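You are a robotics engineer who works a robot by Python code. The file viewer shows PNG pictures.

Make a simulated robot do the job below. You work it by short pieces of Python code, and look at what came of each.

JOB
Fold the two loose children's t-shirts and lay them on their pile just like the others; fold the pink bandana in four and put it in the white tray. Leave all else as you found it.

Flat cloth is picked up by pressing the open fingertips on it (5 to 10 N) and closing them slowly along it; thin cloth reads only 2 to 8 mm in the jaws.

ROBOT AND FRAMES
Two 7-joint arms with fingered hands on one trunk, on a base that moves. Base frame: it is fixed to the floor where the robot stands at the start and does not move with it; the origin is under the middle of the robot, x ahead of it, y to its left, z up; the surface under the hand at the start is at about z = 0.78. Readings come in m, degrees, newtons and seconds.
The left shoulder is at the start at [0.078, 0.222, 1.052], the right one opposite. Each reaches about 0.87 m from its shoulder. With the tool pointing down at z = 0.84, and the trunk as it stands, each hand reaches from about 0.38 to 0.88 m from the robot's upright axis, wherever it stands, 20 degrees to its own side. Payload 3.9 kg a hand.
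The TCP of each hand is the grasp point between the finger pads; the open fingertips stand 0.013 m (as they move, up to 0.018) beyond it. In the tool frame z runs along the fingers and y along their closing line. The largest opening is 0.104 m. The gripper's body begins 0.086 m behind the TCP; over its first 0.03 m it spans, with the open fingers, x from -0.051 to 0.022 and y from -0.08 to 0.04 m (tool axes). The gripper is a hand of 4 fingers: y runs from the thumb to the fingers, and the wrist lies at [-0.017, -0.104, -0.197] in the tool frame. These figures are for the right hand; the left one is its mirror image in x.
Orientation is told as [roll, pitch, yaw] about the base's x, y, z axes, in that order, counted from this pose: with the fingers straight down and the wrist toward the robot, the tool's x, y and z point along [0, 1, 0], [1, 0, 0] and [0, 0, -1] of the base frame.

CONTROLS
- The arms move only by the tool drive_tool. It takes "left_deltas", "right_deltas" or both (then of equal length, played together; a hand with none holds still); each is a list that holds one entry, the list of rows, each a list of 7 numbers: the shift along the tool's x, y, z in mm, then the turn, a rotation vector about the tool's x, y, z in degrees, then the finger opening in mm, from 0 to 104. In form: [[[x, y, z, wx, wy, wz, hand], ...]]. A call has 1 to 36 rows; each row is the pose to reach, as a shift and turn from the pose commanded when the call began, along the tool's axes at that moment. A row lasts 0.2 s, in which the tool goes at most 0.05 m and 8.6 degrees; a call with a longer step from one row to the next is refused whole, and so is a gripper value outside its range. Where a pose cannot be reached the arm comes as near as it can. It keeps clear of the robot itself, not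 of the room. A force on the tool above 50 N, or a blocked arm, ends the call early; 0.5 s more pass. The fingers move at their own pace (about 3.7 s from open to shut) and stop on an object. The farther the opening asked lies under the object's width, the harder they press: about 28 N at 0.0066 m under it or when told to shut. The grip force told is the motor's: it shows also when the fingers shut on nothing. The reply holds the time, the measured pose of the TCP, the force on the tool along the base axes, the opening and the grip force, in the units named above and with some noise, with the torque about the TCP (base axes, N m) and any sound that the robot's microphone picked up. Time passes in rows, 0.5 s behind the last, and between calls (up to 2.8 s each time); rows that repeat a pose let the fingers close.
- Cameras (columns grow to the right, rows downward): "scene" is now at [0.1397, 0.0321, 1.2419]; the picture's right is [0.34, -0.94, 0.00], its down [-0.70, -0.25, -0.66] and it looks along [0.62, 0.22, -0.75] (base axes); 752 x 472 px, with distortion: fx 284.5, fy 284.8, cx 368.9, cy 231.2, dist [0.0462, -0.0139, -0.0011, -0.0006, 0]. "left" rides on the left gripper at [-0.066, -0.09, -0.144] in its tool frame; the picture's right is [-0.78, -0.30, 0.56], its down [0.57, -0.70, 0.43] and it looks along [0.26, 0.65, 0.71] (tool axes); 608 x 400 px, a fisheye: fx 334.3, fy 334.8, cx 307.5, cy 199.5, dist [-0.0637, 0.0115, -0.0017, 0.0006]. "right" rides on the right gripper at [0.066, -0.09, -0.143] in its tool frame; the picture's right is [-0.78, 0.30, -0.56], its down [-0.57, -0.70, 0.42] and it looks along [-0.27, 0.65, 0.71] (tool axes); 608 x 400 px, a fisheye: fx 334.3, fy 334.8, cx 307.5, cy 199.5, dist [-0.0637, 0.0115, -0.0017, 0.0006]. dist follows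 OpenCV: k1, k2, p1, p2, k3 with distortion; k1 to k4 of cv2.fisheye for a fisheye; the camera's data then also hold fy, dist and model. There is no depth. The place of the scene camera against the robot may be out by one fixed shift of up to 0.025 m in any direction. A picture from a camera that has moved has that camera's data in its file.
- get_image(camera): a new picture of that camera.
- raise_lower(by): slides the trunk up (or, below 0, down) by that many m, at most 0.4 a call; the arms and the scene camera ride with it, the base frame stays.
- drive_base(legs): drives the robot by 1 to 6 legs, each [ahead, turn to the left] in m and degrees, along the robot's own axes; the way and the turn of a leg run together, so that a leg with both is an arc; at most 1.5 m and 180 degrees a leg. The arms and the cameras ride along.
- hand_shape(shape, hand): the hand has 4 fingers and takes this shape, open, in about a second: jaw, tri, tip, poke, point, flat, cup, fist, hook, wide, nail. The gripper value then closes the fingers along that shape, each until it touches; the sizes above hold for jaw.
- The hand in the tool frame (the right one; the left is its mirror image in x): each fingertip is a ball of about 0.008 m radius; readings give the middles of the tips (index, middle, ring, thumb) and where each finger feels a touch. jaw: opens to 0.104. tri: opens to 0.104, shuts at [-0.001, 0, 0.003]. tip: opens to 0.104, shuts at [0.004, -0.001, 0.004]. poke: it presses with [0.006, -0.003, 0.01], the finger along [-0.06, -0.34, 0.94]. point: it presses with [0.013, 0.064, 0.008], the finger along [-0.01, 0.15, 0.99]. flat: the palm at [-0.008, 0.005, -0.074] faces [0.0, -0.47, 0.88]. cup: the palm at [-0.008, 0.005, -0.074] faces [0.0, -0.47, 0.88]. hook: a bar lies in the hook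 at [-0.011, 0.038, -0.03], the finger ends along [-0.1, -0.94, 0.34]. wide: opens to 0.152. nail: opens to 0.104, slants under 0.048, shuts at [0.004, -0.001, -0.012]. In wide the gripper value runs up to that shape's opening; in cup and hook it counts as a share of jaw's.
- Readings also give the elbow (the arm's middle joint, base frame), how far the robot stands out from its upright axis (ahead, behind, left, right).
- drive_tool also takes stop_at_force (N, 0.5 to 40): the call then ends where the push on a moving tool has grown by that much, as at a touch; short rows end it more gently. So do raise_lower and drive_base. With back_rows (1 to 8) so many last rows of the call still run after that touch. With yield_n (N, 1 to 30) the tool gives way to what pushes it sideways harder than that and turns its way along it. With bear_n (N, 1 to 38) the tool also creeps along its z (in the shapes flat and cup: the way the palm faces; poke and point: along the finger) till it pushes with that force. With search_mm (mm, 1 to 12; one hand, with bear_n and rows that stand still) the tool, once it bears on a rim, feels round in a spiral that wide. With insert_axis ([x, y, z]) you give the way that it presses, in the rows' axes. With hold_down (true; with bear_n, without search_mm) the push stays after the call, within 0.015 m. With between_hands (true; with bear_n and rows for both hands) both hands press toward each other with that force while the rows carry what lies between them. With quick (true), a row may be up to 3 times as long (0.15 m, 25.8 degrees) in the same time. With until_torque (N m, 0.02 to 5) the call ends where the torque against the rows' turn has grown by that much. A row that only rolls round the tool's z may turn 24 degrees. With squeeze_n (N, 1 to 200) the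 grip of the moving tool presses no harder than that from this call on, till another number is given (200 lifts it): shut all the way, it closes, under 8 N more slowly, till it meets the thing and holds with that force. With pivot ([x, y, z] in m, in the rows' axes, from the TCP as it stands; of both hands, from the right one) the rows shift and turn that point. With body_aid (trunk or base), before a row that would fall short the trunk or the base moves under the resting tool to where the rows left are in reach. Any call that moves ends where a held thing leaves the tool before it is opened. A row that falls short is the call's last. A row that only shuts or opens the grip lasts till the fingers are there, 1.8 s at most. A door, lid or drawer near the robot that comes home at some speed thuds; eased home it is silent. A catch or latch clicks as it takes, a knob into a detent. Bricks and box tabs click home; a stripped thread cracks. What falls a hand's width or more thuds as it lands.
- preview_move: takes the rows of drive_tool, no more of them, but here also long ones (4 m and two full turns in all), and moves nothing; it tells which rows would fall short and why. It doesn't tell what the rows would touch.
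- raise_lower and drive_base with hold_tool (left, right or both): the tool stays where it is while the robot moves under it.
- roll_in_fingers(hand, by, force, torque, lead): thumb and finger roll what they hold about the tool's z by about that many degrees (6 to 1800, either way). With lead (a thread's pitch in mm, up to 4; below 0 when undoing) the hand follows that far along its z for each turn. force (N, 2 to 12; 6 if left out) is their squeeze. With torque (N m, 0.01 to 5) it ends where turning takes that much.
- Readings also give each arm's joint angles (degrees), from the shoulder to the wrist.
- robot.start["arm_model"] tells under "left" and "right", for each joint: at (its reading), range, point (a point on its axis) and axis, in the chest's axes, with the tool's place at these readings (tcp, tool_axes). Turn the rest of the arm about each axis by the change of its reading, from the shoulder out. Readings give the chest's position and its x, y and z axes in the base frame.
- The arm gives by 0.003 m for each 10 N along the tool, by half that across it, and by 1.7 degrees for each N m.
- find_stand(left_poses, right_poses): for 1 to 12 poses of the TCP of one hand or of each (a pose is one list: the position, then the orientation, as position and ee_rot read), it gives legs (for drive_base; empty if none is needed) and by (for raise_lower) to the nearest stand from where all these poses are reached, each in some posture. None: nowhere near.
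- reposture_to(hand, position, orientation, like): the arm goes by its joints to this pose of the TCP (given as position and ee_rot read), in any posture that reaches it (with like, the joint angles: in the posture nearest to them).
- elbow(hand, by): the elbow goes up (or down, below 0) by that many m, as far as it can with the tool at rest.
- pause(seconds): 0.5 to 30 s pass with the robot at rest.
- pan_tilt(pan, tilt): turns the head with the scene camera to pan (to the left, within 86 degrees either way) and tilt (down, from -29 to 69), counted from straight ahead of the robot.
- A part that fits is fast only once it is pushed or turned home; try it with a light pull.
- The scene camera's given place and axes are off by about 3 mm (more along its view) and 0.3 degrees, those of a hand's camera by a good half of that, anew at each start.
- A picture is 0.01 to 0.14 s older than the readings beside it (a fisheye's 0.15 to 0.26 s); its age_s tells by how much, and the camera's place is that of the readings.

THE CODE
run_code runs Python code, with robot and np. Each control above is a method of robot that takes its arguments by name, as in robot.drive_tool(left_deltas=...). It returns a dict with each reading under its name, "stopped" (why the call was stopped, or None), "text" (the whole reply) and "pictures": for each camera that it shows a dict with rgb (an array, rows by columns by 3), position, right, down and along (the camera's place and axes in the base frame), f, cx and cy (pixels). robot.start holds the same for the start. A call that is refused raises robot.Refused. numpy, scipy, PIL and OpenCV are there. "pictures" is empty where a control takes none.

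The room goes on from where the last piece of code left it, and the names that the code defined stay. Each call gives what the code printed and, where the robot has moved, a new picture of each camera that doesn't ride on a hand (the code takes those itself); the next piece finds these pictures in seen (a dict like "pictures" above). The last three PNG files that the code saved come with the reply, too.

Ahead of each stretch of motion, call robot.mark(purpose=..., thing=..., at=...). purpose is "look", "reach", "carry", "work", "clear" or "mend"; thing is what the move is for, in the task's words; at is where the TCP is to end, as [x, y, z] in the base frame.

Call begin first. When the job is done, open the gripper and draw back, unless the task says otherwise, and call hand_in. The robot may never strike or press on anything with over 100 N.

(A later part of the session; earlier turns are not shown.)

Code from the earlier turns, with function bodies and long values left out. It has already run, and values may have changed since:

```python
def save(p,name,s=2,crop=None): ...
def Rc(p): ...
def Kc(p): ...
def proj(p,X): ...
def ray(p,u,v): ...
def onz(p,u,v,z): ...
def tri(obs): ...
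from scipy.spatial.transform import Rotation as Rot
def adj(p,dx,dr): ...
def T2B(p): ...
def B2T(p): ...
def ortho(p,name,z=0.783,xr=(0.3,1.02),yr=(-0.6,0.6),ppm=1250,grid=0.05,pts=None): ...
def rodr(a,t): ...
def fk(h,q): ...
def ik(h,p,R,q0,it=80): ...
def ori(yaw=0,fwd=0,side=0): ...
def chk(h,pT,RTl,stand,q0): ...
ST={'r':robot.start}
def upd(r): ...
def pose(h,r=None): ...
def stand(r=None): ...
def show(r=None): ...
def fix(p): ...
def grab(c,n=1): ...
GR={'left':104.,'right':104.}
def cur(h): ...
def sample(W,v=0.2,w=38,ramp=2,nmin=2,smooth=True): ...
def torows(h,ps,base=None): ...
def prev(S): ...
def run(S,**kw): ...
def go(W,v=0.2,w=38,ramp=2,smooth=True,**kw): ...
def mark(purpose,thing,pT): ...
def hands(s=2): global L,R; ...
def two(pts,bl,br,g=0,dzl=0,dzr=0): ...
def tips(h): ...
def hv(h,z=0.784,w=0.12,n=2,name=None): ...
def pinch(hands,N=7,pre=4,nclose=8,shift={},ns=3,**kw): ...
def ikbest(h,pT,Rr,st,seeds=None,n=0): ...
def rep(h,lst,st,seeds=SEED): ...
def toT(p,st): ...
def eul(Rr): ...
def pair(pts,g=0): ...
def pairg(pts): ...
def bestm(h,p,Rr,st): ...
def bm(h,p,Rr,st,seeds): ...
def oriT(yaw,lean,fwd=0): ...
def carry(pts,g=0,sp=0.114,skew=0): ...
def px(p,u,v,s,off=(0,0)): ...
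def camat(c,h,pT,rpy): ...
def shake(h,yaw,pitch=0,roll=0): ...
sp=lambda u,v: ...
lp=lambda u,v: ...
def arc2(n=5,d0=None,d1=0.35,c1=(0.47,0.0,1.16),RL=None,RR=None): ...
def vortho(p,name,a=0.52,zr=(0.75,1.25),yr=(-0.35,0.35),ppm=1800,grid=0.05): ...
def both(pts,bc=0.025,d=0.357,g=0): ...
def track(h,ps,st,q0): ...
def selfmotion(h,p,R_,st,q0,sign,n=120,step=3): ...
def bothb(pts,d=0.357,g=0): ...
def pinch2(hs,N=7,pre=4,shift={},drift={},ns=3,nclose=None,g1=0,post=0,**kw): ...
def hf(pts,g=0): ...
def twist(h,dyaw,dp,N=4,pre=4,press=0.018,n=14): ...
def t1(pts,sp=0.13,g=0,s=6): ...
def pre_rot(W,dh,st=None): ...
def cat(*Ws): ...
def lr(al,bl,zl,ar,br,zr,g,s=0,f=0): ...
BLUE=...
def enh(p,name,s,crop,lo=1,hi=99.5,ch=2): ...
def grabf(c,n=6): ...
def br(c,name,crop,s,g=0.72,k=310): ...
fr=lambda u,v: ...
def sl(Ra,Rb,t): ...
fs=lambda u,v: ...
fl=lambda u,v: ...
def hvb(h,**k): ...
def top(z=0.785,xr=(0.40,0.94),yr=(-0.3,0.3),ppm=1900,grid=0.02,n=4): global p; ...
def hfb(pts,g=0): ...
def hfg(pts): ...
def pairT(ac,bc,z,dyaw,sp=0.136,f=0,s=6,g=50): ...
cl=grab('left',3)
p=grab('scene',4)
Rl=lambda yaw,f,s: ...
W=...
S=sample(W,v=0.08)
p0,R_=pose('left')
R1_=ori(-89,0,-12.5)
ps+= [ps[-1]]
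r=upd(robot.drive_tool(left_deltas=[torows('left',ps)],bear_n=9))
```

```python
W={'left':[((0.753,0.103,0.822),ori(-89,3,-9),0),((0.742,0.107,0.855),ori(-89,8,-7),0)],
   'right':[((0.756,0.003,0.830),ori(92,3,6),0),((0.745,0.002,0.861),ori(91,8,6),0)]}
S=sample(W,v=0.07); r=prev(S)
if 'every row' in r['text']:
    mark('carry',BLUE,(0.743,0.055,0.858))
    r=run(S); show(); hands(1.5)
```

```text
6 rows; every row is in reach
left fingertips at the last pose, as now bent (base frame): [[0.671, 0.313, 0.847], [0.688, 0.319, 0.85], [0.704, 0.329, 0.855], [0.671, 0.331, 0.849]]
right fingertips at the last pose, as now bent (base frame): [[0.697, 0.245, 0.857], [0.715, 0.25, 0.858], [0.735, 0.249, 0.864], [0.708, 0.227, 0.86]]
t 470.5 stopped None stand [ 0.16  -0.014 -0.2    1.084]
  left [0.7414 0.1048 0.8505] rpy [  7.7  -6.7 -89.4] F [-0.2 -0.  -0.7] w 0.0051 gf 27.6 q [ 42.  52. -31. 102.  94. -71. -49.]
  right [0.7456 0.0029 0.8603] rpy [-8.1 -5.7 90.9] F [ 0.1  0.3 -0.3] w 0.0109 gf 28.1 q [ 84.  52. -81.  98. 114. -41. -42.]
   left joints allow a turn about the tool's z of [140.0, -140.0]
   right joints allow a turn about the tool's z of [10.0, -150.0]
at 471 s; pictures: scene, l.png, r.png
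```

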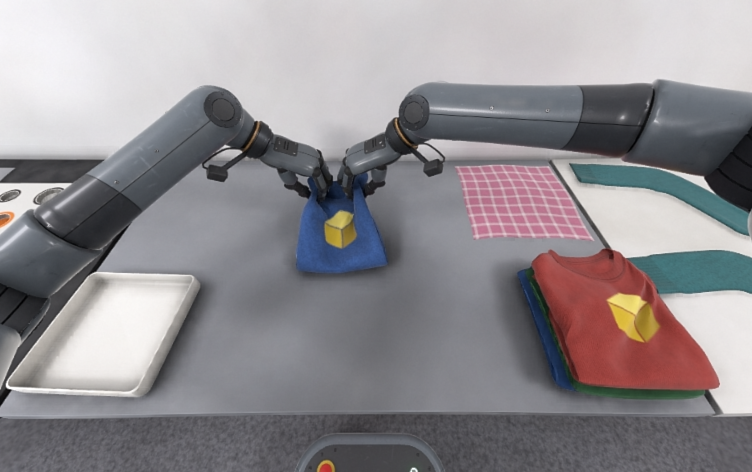

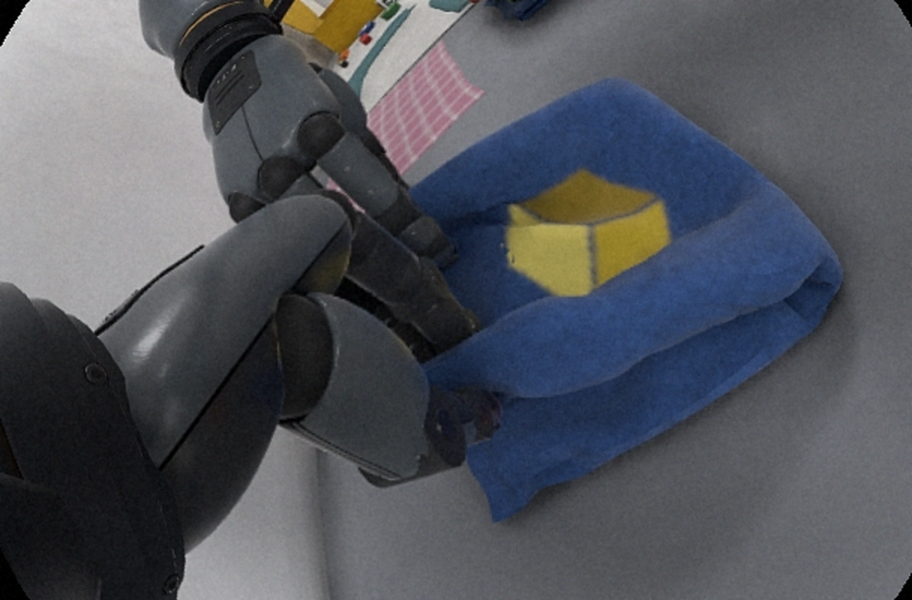

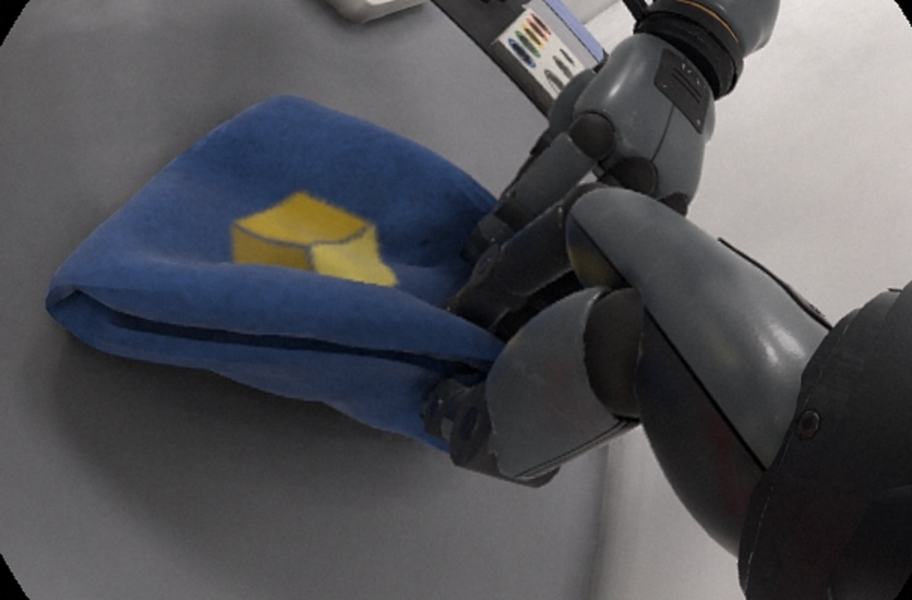

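```python
cl=grab('left',3)
ortho(cl,'lo.png',z=0.786,xr=(0.55,0.85),yr=(-0.05,0.22),ppm=3000,grid=0.02,pts=tips('left'))
print(np.round(tips('left'),4)); print(np.round(tips('right'),4))
br(cl,'l.png',(230,170,560,400),3)
```

```text
[[0.7337 0.0915 0.8465]
 [0.7533 0.0939 0.8499]
 [0.7714 0.0992 0.8534]
 [0.7403 0.1108 0.8488]]
[[ 0.7383  0.0197  0.8567]
 [ 0.7569  0.0199  0.859 ]
 [ 0.775   0.0132  0.8644]
 [ 0.745  -0.0002  0.8616]]
at 471 s; pictures: lo.png, l.png
```

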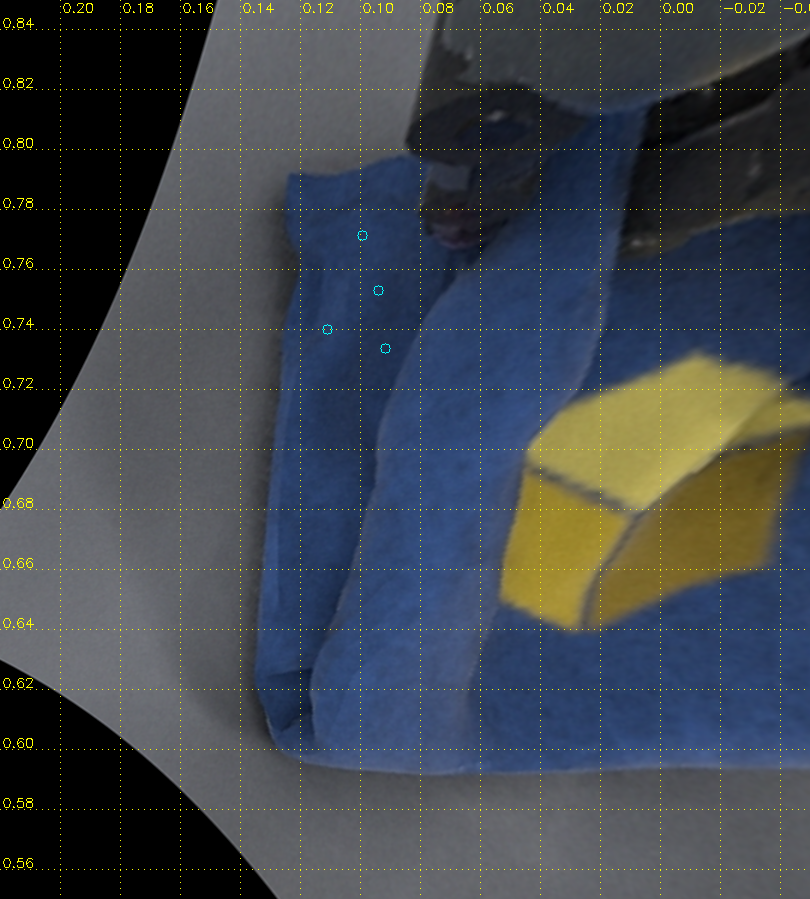

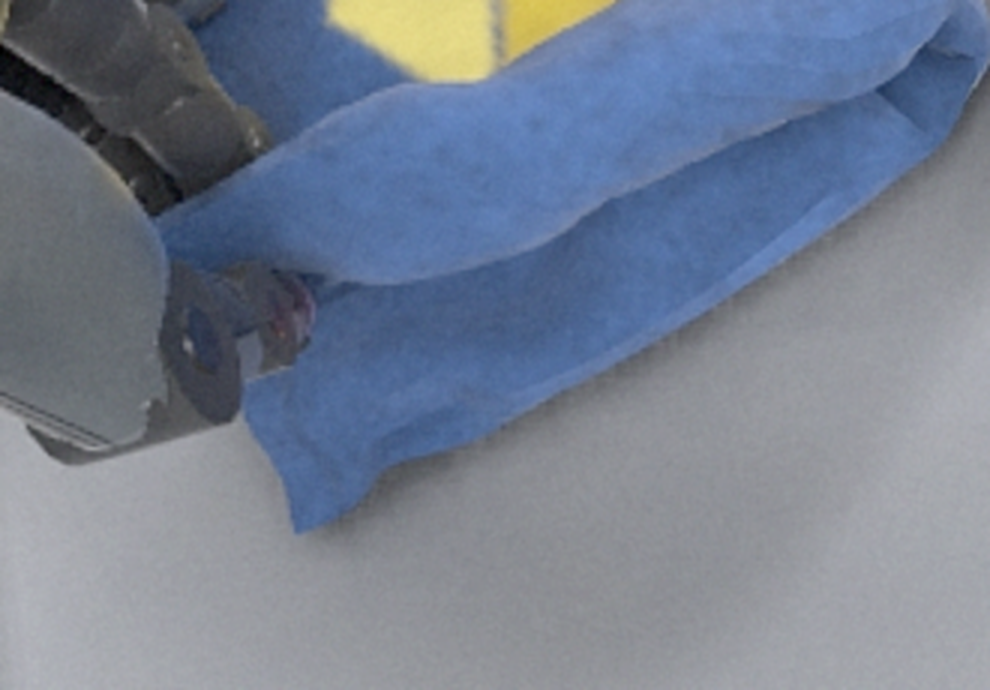

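```python
W={'left':[((0.750,0.084,0.825),ori(-90,3,-8),0),((0.755,0.076,0.807),ori(-90,0,-8),0),((0.755,0.0975,0.806),ori(-90,0,-8),52)],
   'right':[((0.753,-0.011,0.834),ori(90,3,14),0),((0.760,-0.017,0.813),ori(90,0,20),0),((0.760,-0.017,0.813),ori(90,0,20),0)]}
S=sample(W,v=0.07); r=prev(S)
if 'every row' in r['text']:
    mark('mend',BLUE,(0.755,0.0975,0.806))
    r=run(S); show(); hands(1.5); hv('left',z=0.788)
```

```text
15 rows; every row is in reach
left fingertips at the last pose, as now bent (base frame): [[0.685, 0.31, 0.803], [0.703, 0.317, 0.803], [0.719, 0.328, 0.805], [0.686, 0.329, 0.803]]
right fingertips at the last pose, as now bent (base frame): [[0.716, 0.23, 0.815], [0.734, 0.236, 0.814], [0.755, 0.234, 0.815], [0.729, 0.213, 0.813]]
t 474.9 stopped None stand [ 0.16  -0.015 -0.2    1.084]
  left [0.7553 0.0975 0.8047] rpy [  0.2  -7.8 -89.8] F [ 0.1  0.4 -0.6] w 0.0509 gf 0.2 q [ 45.  44. -35.  88.  97. -75. -55.]
  right [ 0.7603 -0.0173  0.8126] rpy [  0.1 -20.   89.9] F [-0.2 -0.  -0.1] w 0.0109 gf 27.9 q [ 67.  48. -67.  82. 130. -49. -65.]
   left joints allow a turn about the tool's z of [130.0, -150.0]
   right joints allow a turn about the tool's z of [30.0, -120.0]
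at 475 s; pictures: scene, l.png, r.png, lo.png
```

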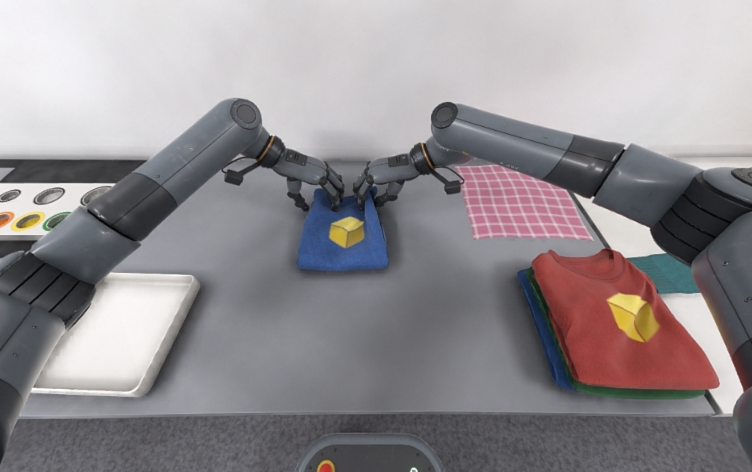

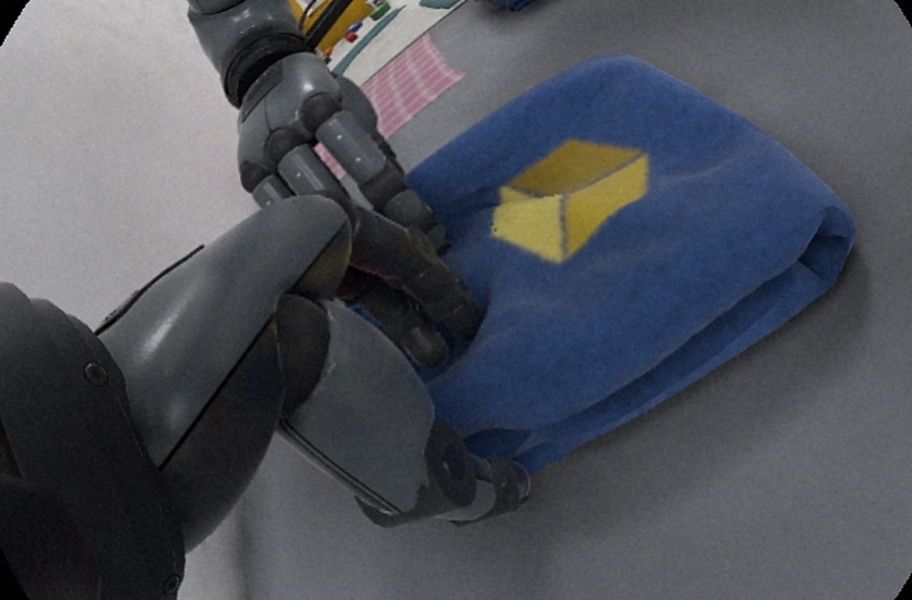

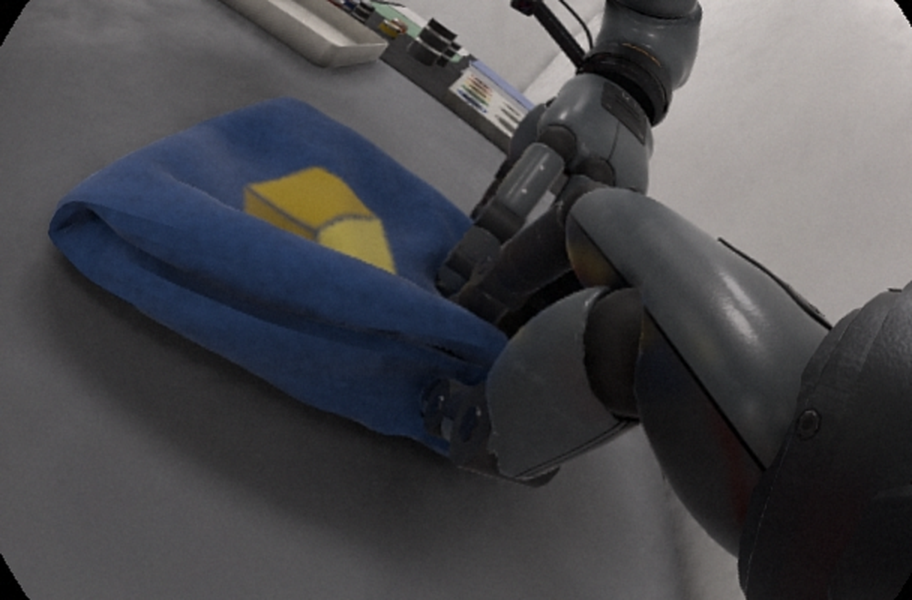

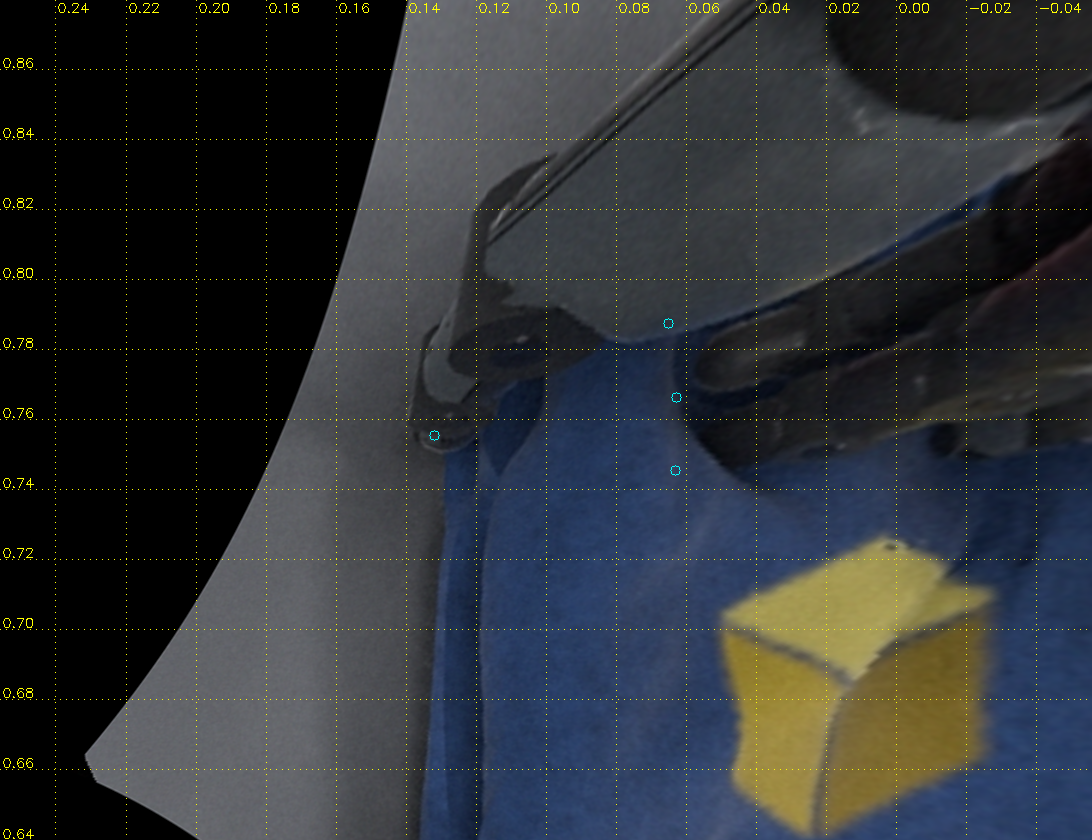

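```python
p0,R_=pose('left')
ps=[]
for i in range(4):
    t=min(1,(i+1)/2); t2=min(1,max(0,i-0.5)/2); ps.append((p0+np.array([0.0,0.0045*t,-0.006*t2]),R_,52+8*t))
for i in range(12):
    t=(i+1)/12; ps.append((p0+np.array([0.0,0.0045-0.022*t,-0.006]),R_,60*(1-t)))
ps+= [ps[-1]]
r=upd(robot.drive_tool(left_deltas=[torows('left',ps)],bear_n=9)); GR['left']=0.
show(); hands(1.5)
```

```text
t 479.1 stopped None stand [ 0.159 -0.014 -0.2    1.084]
  left [0.7555 0.0795 0.794 ] rpy [  0.5  -8.2 -89.8] F [0.3 2.6 8.7] w 0.0163 gf 28.4 q [ 45.  42. -36.  87.  95. -73. -54.]
  right [ 0.7594 -0.0168  0.8135] rpy [  0.1 -20.   90. ] F [-0.1  0.  -0.3] w 0.0109 gf 28.1 q [ 67.  47. -67.  82. 130. -49. -65.]
   left joints allow a turn about the tool's z of [130.0, -150.0]
at 479 s; pictures: scene, l.png, r.png
```

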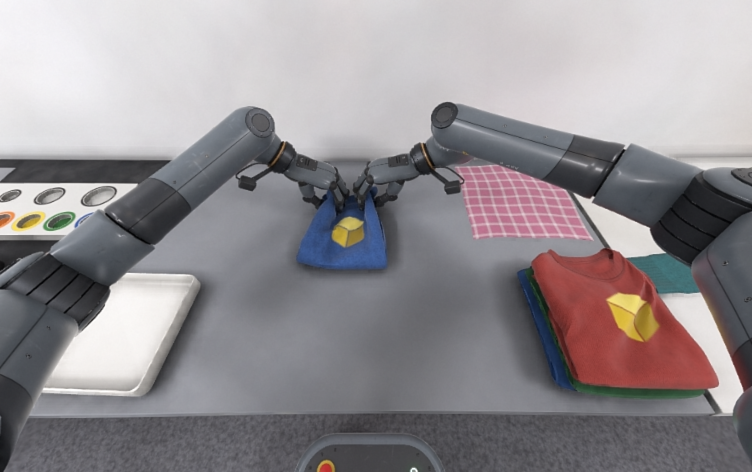

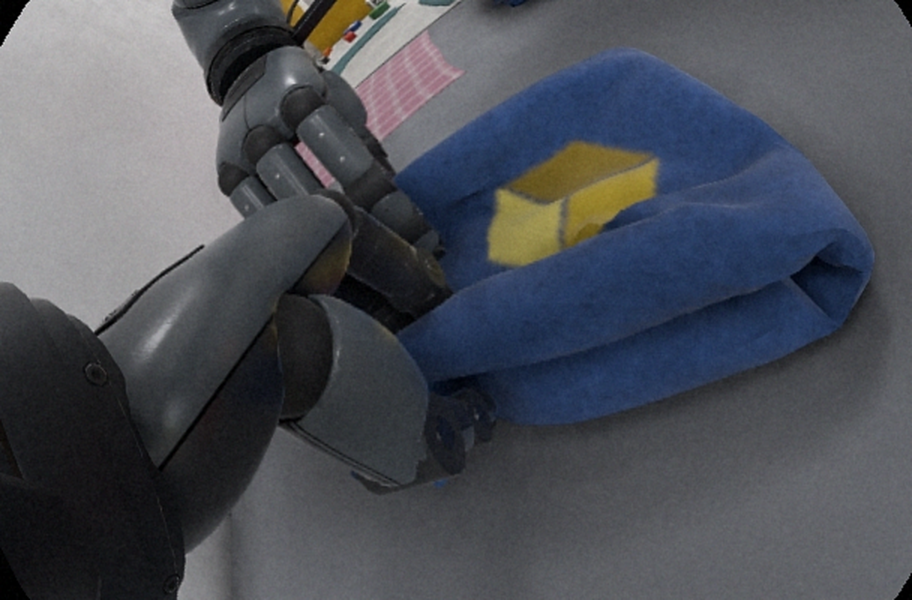

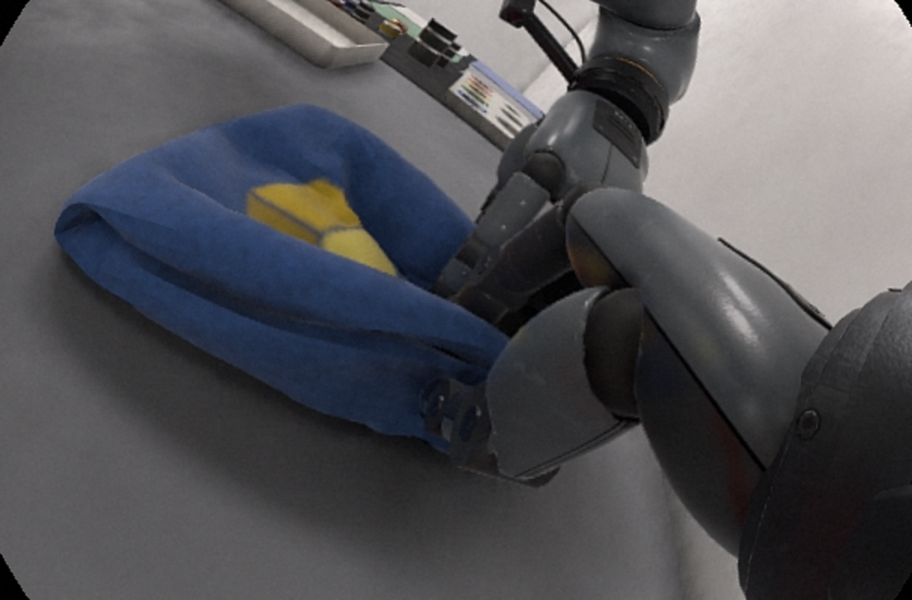

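```python
W=cat(pairT(0.753,0.033,0.828,0,sp=0.098,f=3,s=12,g=0),pairT(0.733,0.036,0.875,0,sp=0.099,f=11,s=12,g=0))
S=sample(W,v=0.08); r=prev(S)
if 'every row' in r['text']:
    mark('carry',BLUE,(0.733,0.036,0.875))
    r=run(S); show(); hands(1.5)
```

```text
7 rows; every row is in reach
left fingertips at the last pose, as now bent (base frame): [[0.671, 0.286, 0.865], [0.688, 0.293, 0.868], [0.704, 0.304, 0.874], [0.67, 0.309, 0.866]]
right fingertips at the last pose, as now bent (base frame): [[0.692, 0.226, 0.875], [0.71, 0.231, 0.878], [0.73, 0.229, 0.884], [0.704, 0.209, 0.878]]
t 484.4 stopped None stand [ 0.161 -0.014 -0.2    1.084]
  left [0.7334 0.0844 0.8668] rpy [ 10.6 -11.6 -89.8] F [ 0.2  0.  -1.2] w 0.0112 gf 27.9 q [ 38.  51. -28. 107.  94. -68. -48.]
  right [ 0.7348 -0.014   0.8777] rpy [-11.  -12.1  89.9] F [-0.5  0.6 -0.7] w 0.0109 gf 27.9 q [ 81.  60. -79. 106. 116. -34. -44.]
   left joints allow a turn about the tool's z of [150.0, -140.0]
   right joints allow a turn about the tool's z of [10.0, -160.0]
at 484 s; pictures: scene, l.png, r.png
```

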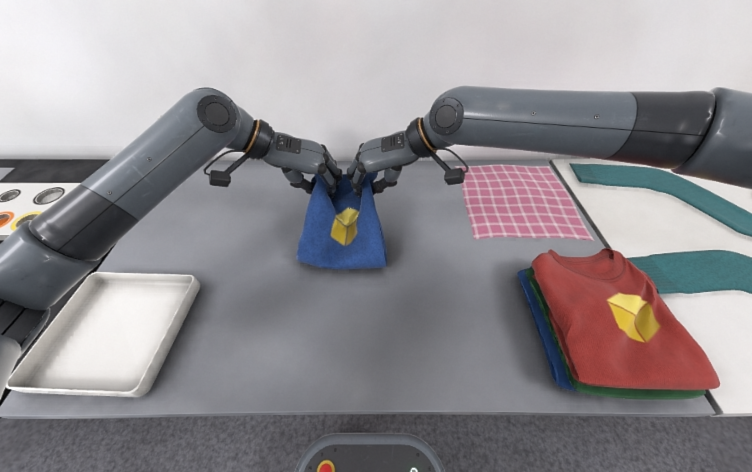

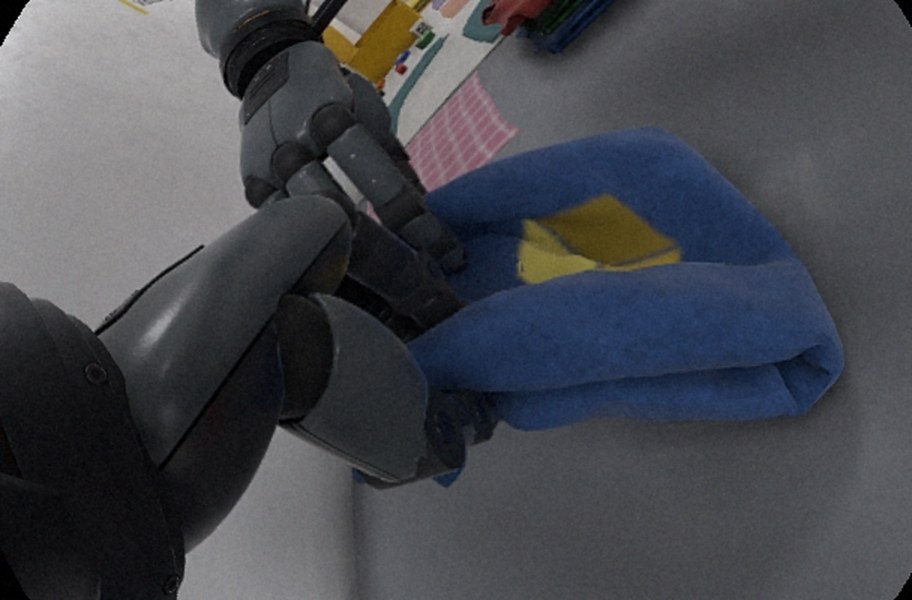

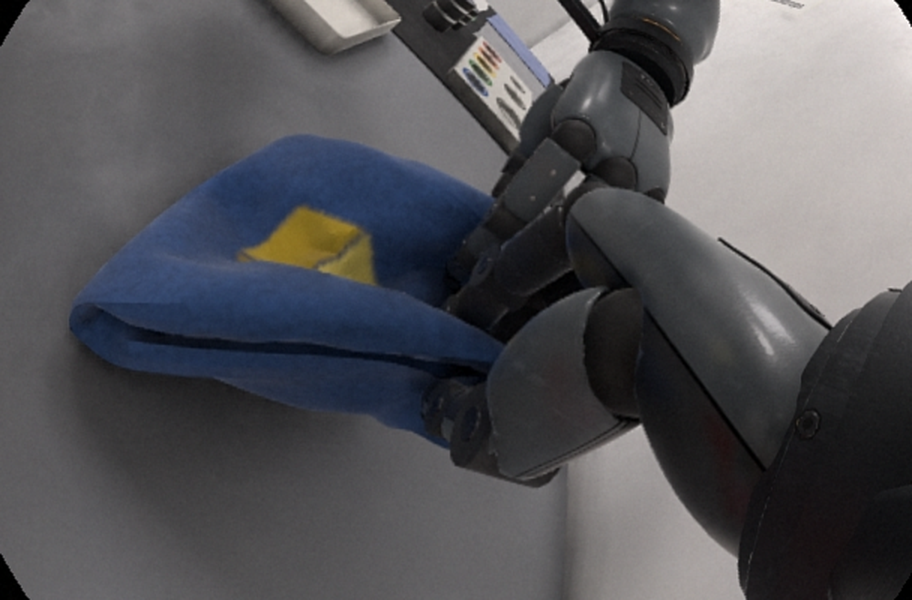

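```python
def pre_st(W,st1,st0=None):
    st0=st0 or stand(); Rz=Rot.from_euler('z',st0[2]-st1[2],degrees=True).as_matrix()
    c0=np.array([st0[0],st0[1],st0[3]]); c1=np.array([st1[0],st1[1],st1[3]])
    return {h:[(c0+Rz@(np.array(p_)-c1),Rz@R_,g) for p_,R_,g in ws] for h,ws in W.items()}
def after(leg,st=None):
    st=st or stand(); L,th=leg; t=np.radians(th); h0=np.radians(st[2])
    x,y=(L*np.sin(t)/t,L*(1-np.cos(t))/t) if abs(t)>1e-6 else (L,0)
    return (st[0]+x*np.cos(h0)-y*np.sin(h0),st[1]+x*np.sin(h0)+y*np.cos(h0),st[2]+th,st[3])
leg=[-0.11,-24]; st1=after(leg); print(st1)
Wa=t1([(0.69,0.038,0.94,21),(0.665,0.0,1.015,28)],sp=0.099,s=12)
Wb=pre_st(t1([(0.445,-0.387,1.05,28)],sp=0.099,s=12),st1)
print({h:np.round(Wb[h][0][0],3) for h in Wb})
lay=[(0.452,-0.386,0.995,28),(0.474,-0.386,0.96,24),(0.518,-0.386,0.908,12),(0.543,-0.386,0.872,2)]
Wc=pre_st(t1(lay,sp=0.099,s=12),st1)
S=sample(cat(Wa,Wb),v=0.14); r=prev(S)
S2=sample(cat(Wa,Wb,Wc),v=0.14); r=prev(S2)
for h in ['left','right']:
    e,Q=track(h,S2[h],stand(),ST['r'][h+'_joints'] if h+'_joints' in ST['r'] else None)
    print(h,e.max().round(4)); print(np.round(Q[::3]).astype(int))
```

```text
(np.float64(0.05379548141723559), np.float64(0.008821446169337598), -24.2, np.float64(1.0838999999999999))
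{'left': array([ 0.659, -0.172,  1.047]), 'right': array([ 0.7  , -0.262,  1.053])}
16 rows; every row is in reach
left fingertips at the last pose, as now bent (base frame): [[0.687, 0.022, 1.043], [0.698, 0.035, 1.052], [0.704, 0.051, 1.063], [0.675, 0.041, 1.046]]
right fingertips at the last pose, as now bent (base frame): [[0.73, -0.025, 1.049], [0.744, -0.015, 1.057], [0.762, -0.012, 1.067], [0.747, -0.038, 1.052]]
23 rows; every row is in reach
left fingertips at the last pose, as now bent (base frame): [[0.757, 0.085, 0.868], [0.771, 0.099, 0.869], [0.78, 0.117, 0.872], [0.747, 0.107, 0.868]]
right fingertips at the last pose, as now bent (base frame): [[0.801, 0.039, 0.874], [0.815, 0.051, 0.873], [0.835, 0.058, 0.877], [0.82, 0.028, 0.875]]
Traceback (most recent call last):
  File "code71", line 5, in track
    q,e=chk(h,p_,R_,st,q); errs.append(e); qs.append(q)
        ~~~^^^^^^^^^^^^^^
  File "code5", line 33, in chk
    return ik(h,Rz@(np.array(pT)-[a,b,z]),Rz@RTl,q0)
  File "code5", line 16, in ik
    pp,RR,P,A=fk(h,q); e=np.r_[p-pp,0.3*Rot.from_matrix(R@RR.T).as_rotvec()]
              ~~^^^^^
  File "code5", line 11, in fk
    Ri=rodr(m['ax'][i],np.radians(q[i]-m['at'][i])); t=R@(m['pt'][i]-Ri@m['pt'][i])+t; R=R@Ri
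                                  ~^^^
IndexError: too many indices for array: array is 0-dimensional, but 1 were indexed
at 484 s; pictures: scene
```

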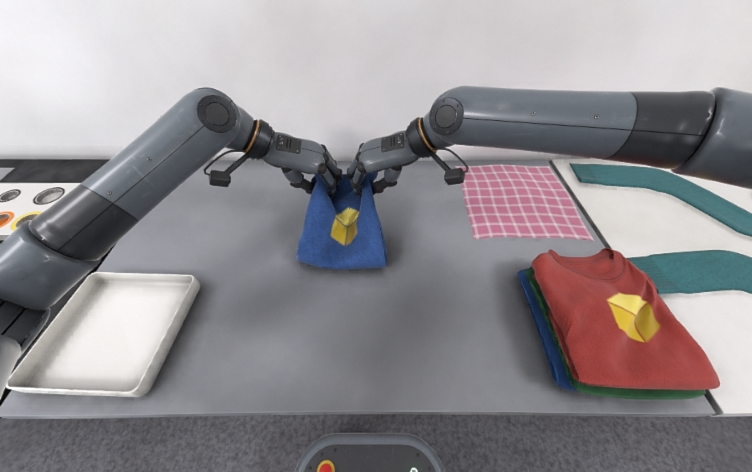

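```python
print([k for k in ST['r'] if 'joint' in k])
def qof(h): return np.array([v for k,v in ST['r'].items() if k.startswith(h) and 'angles' in k][0],float)
for dz in (0,0.06):
  st=list(stand()); st[3]+=dz
  for h in ['left','right']:
    e,Q=track(h,S2[h],st,qof(h))
    print(dz,h,e.max().round(4)); print(np.round(Q[::3]).astype(int))
```

```text
['left_joint angles', 'right_joint angles', "left joints allow a turn about the tool's z of", "right joints allow a turn about the tool's z of"]
0 left 0.0001
[[ 37  53 -27 110  94 -67 -47]
 [ 31  61 -19 127  90 -62 -40]
 [ 39  62 -19 135  83 -62 -27]
 [ 56  50 -38 134  59 -68   1]
 [ 72  32 -52 123  43 -77  20]
 [ 72  27 -58 119  35 -78  27]
 [ 63  31 -60 114  37 -65  22]
 [ 60  32 -57 101  58 -53   9]]
0 right 0.0003
[[  82   62  -80  109  114  -33  -42]
 [  92   72  -87  126   95  -24  -21]
 [  97   86  -82  136  100  -27  -23]
 [  89   95  -70  124  141  -44  -69]
 [  84   97  -67  104  155  -66  -93]
 [  81   93  -69   97  156  -72 -103]
 [  79   78  -73   85  150  -75 -102]
 [  81   53  -76   53  145  -91  -99]]
0.06 left 0.0001
[[ 33  50 -30 107  90 -63 -53]
 [ 26  59 -23 126  86 -58 -44]
 [ 31  60 -23 136  76 -58 -30]
 [ 46  47 -41 135  49 -66  -2]
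 [ 60  27 -54 123  32 -76  16]
 [ 60  23 -60 119  23 -77  23]
 [ 53  27 -60 112  28 -62  18]
 [ 52  29 -57  98  52 -50   5]]
0.06 right 0.0003
[[  77   58  -83  106  111  -28  -45]
 [  88   69  -94  126   81  -17  -14]
 [  93   84  -91  138   82  -19  -15]
 [  87   95  -77  126  139  -37  -75]
 [  82   97  -73  107  155  -61 -100]
 [  79   92  -74   99  157  -67 -109]
 [  77   76  -78   84  151  -70 -108]
 [  78   48  -80   48  145  -88 -105]]
at 484 s; pictures: none, as the robot has not moved
```

```python
mark('carry',BLUE,(0.68,-0.217,1.05))
r=run(S); show(); hands(1.2)
```

```text
t 488.1 stopped None stand [ 0.16  -0.014 -0.2    1.084]
  left [ 0.6581 -0.171   1.0472] rpy [ 27.9 -11.9 -66. ] F [-0.   0.2 -1. ] w 0.0086 gf 28.4 q [ 75.  26. -55. 119.  39. -81.  26.]
  right [ 0.7001 -0.2613  1.0528] rpy [-28.1 -11.8 114.2] F [-0.7 -0.1 -1. ] w 0.0109 gf 27.8 q [ 82.  94. -66.  96. 156. -75. -99.]
   left joints allow a turn about the tool's z of [150.0, -60.0]
   right joints allow a turn about the tool's z of [70.0, -110.0]
at 489 s; pictures: scene, l.png, r.png
```

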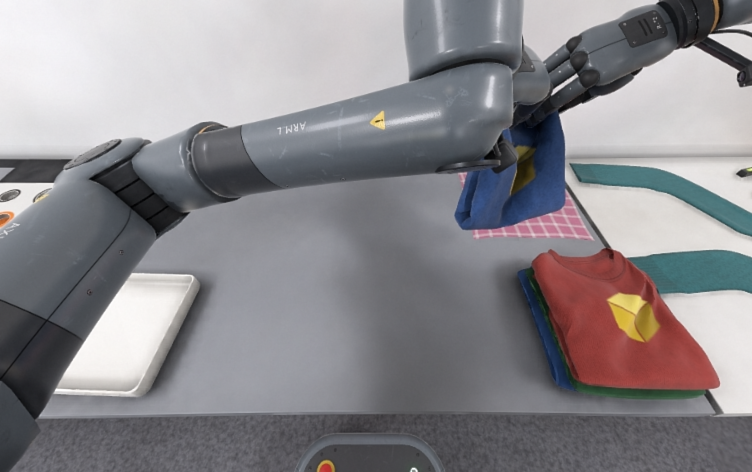

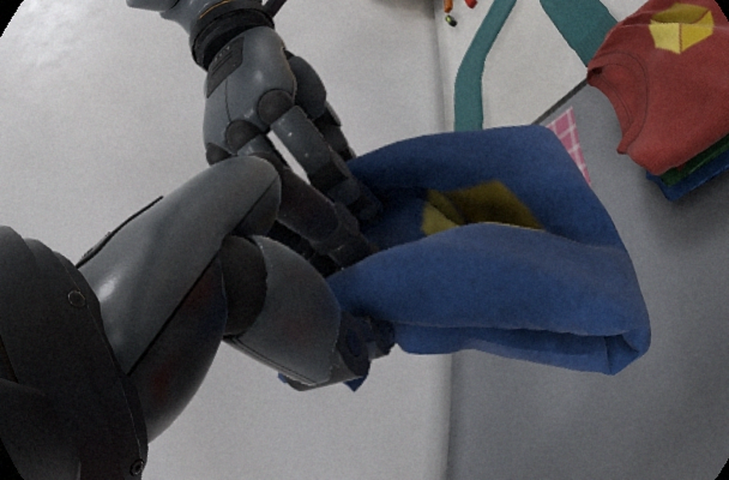

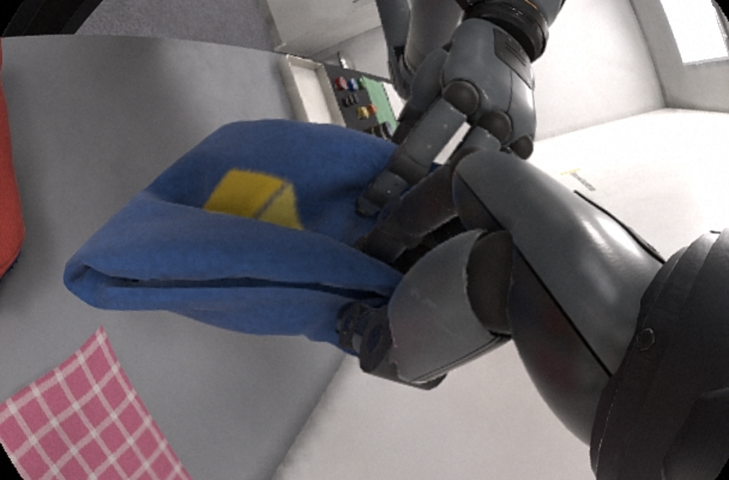

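```python
mark('carry',BLUE,(0.445,-0.387,1.05))
r=upd(robot.drive_base(legs=[leg])); show(); hands(1.5)
```

```text
t 490.7 stopped None stand [  0.054   0.008 -24.      1.084]
  left [ 0.4435 -0.3389  1.0478] rpy [ 27.9 -11.9 -90.2] F [ 0.1 -0.1 -1.1] w 0.0086 gf 28.1 q [ 75.  26. -55. 119.  39. -81.  26.]
  right [ 0.4439 -0.4392  1.0531] rpy [-28.  -12.1  89.9] F [-0.2  0.2 -0.6] w 0.0106 gf 28.5 q [ 82.  94. -66.  96. 156. -75. -99.]
at 491 s; pictures: scene, l.png, r.png
```

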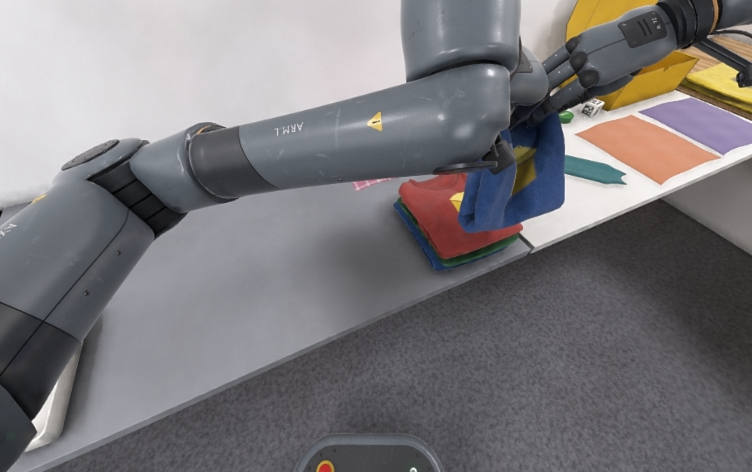

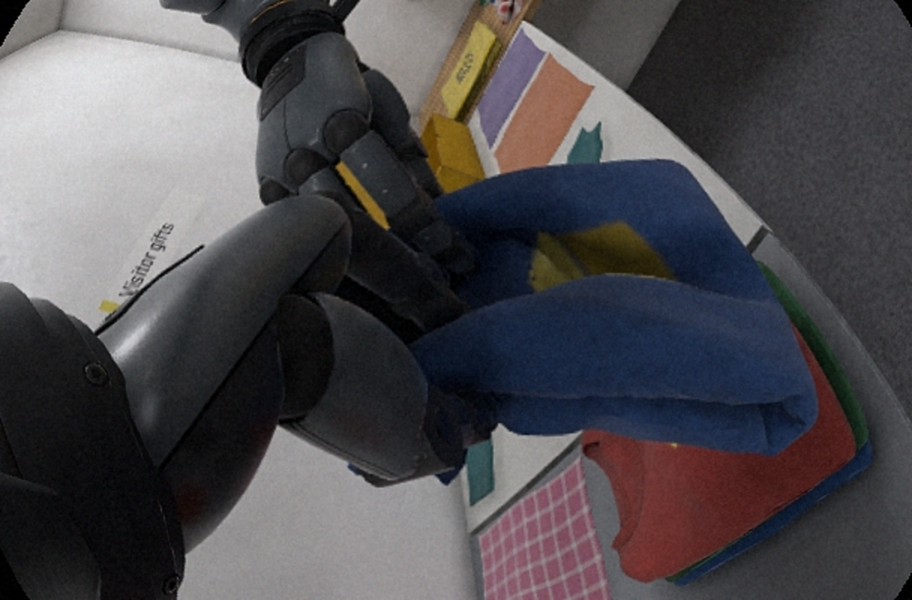

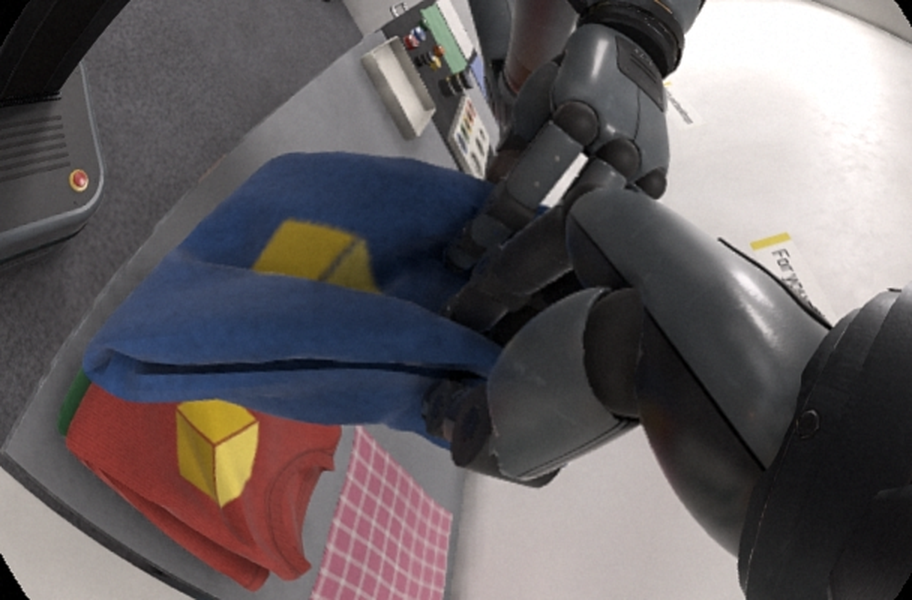

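```python
cs=grab('scene',3); cl=grab('left',2); cr=grab('right',2)
save(cs,'s.png',5,(380,100,600,290))
def T(*o):
    x=tri(*o) if False else None
import numpy as np
def tr2(obs):
    A=np.zeros((3,3)); b=np.zeros(3); L=[]
    for c,uv in obs:
        o,d=ray(c,*uv) if isinstance(ray(c,*uv),tuple) else (np.array(c['position']),ray(c,*uv))
        d=d/np.linalg.norm(d); M=np.eye(3)-np.outer(d,d); A+=M; b+=M@o; L.append((o,M))
    x=np.linalg.solve(A,b); return np.round(B2T(x),3),[round(float(np.linalg.norm(M@(x-o))),4) for o,M in L]
```

```text
at 492 s; pictures: s.png
```

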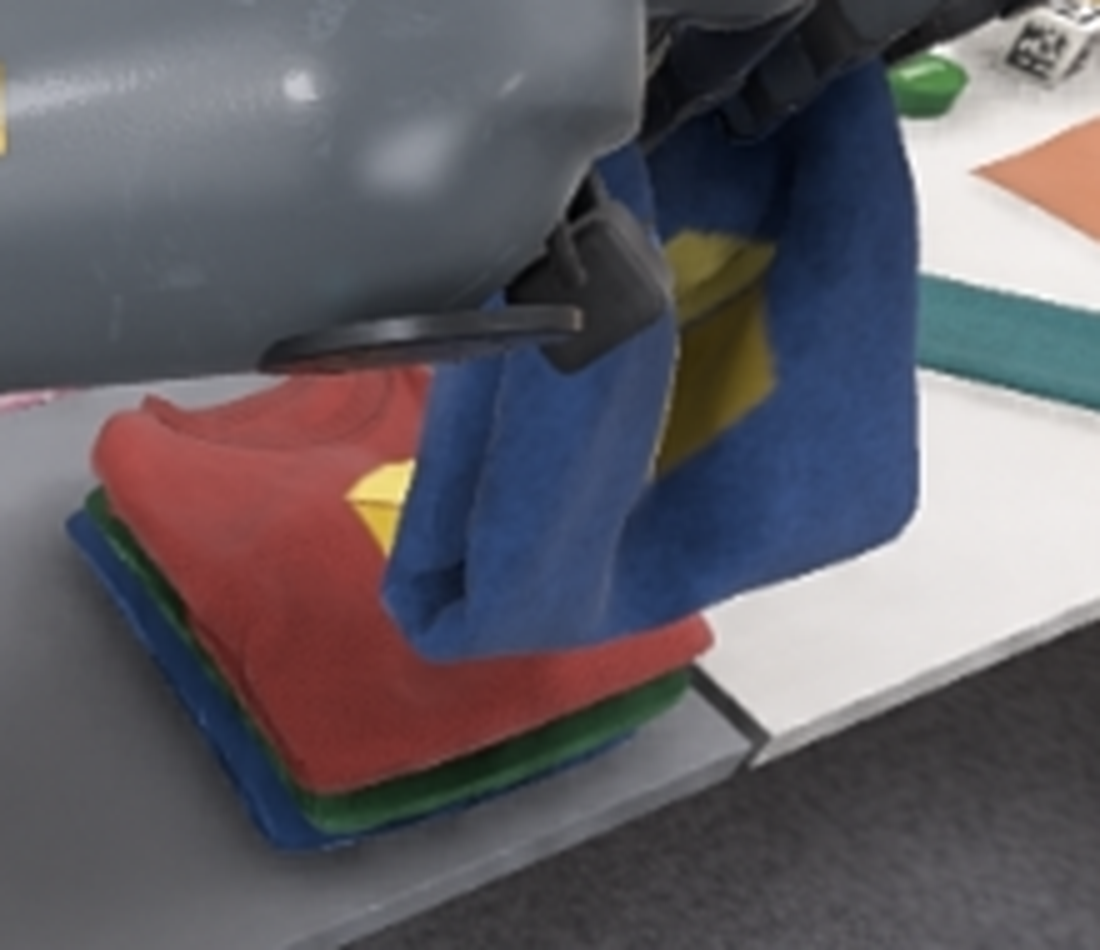

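```python
def TT(*obs):
    X,e=tri(list(obs)); return np.round(B2T(X),3),e
s5=lambda x,y:(cs,380+x/5,100+y/5)
print('blue L',TT(s5(425,650),(cl,805/1.5,440/1.5),(cr,280/1.5,155/1.5)))
print('blue R',TT(s5(908,530),(cl,678/1.5,160/1.5),(cr,85/1.5,365/1.5)))
print('red nearL',TT(s5(310,790),(cl,855/1.5,448/1.5)))
print('red nearR',TT(s5(712,650),(cr,68/1.5,440/1.5)))
print('red farL',TT(s5(100,440),(cl,640/1.5,582/1.5)))
print('red collarL',TT(s5(148,398),(cl,613/1.5,547/1.5),(cr,333/1.5,468/1.5)))
print('red collarR',TT((cl,583/1.5,445/1.5),(cr,312/1.5,565/1.5)))
print('green nearL',TT(s5(330,832),(cl,868/1.5,440/1.5)))
```

```text
blue L (array([ 0.374, -0.287,  0.945]), [0.0052, 0.0082, 0.0032])
blue R (array([ 0.357, -0.468,  0.93 ]), [0.0019, 0.0007, 0.0024])
red nearL (array([ 0.398, -0.296,  0.827]), [0.0014, 0.0014])
red nearR (array([ 0.393, -0.474,  0.829]), [0.0022, 0.0022])
red farL (array([ 0.572, -0.298,  0.855]), [0.0014, 0.0014])
red collarL (array([ 0.616, -0.348,  0.83 ]), [0.0011, 0.0024, 0.0028])
red collarR (array([ 0.61 , -0.448,  0.839]), [0.0041, 0.0041])
green nearL (array([ 0.389, -0.299,  0.812]), [0.0016, 0.0016])
at 492 s; pictures: none, as the robot has not moved
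```

```python
W=t1([(0.458,-0.392,1.01,28),(0.476,-0.394,0.968,26)],sp=0.099,s=12)
S=sample(W,v=0.09); r=prev(S)
if 'every row' in r['text']:
    mark('carry',BLUE,(0.476,-0.394,0.968))
    r=run(S); show()
    cs=grab('scene',3); cl=grab('left',2); cr=grab('right',2)
    save(cs,'s.png',5,(380,100,600,290)); br(cl,'l.png',(304,100,608,400),3); br(cr,'r.png',(0,60,304,400),3)
```

```text
7 rows; every row is in reach
left fingertips at the last pose, as now bent (base frame): [[0.56, -0.2, 0.96], [0.575, -0.193, 0.969], [0.587, -0.181, 0.979], [0.558, -0.178, 0.963]]
right fingertips at the last pose, as now bent (base frame): [[0.58, -0.26, 0.967], [0.597, -0.257, 0.974], [0.614, -0.261, 0.984], [0.59, -0.279, 0.97]]
t 494.1 stopped None stand [  0.055   0.008 -24.      1.084]
  left [ 0.4768 -0.3448  0.9643] rpy [ 26.2 -12.  -90.2] F [ 0.2 -0.1 -0.8] w 0.0086 gf 28.4 q [ 66.  28. -61. 116.  31. -71.  24.]
  right [ 0.4775 -0.4436  0.9697] rpy [-25.7 -11.8  89.9] F [-0.1  0.3 -0.6] w 0.0106 gf 28.6 q [  76.   85.  -67.   91.  152.  -72. -104.]
   left joints allow a turn about the tool's z of [200.0, -90.0]
   right joints allow a turn about the tool's z of [70.0, -110.0]
at 494 s; pictures: scene, s.png, l.png, r.png
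```

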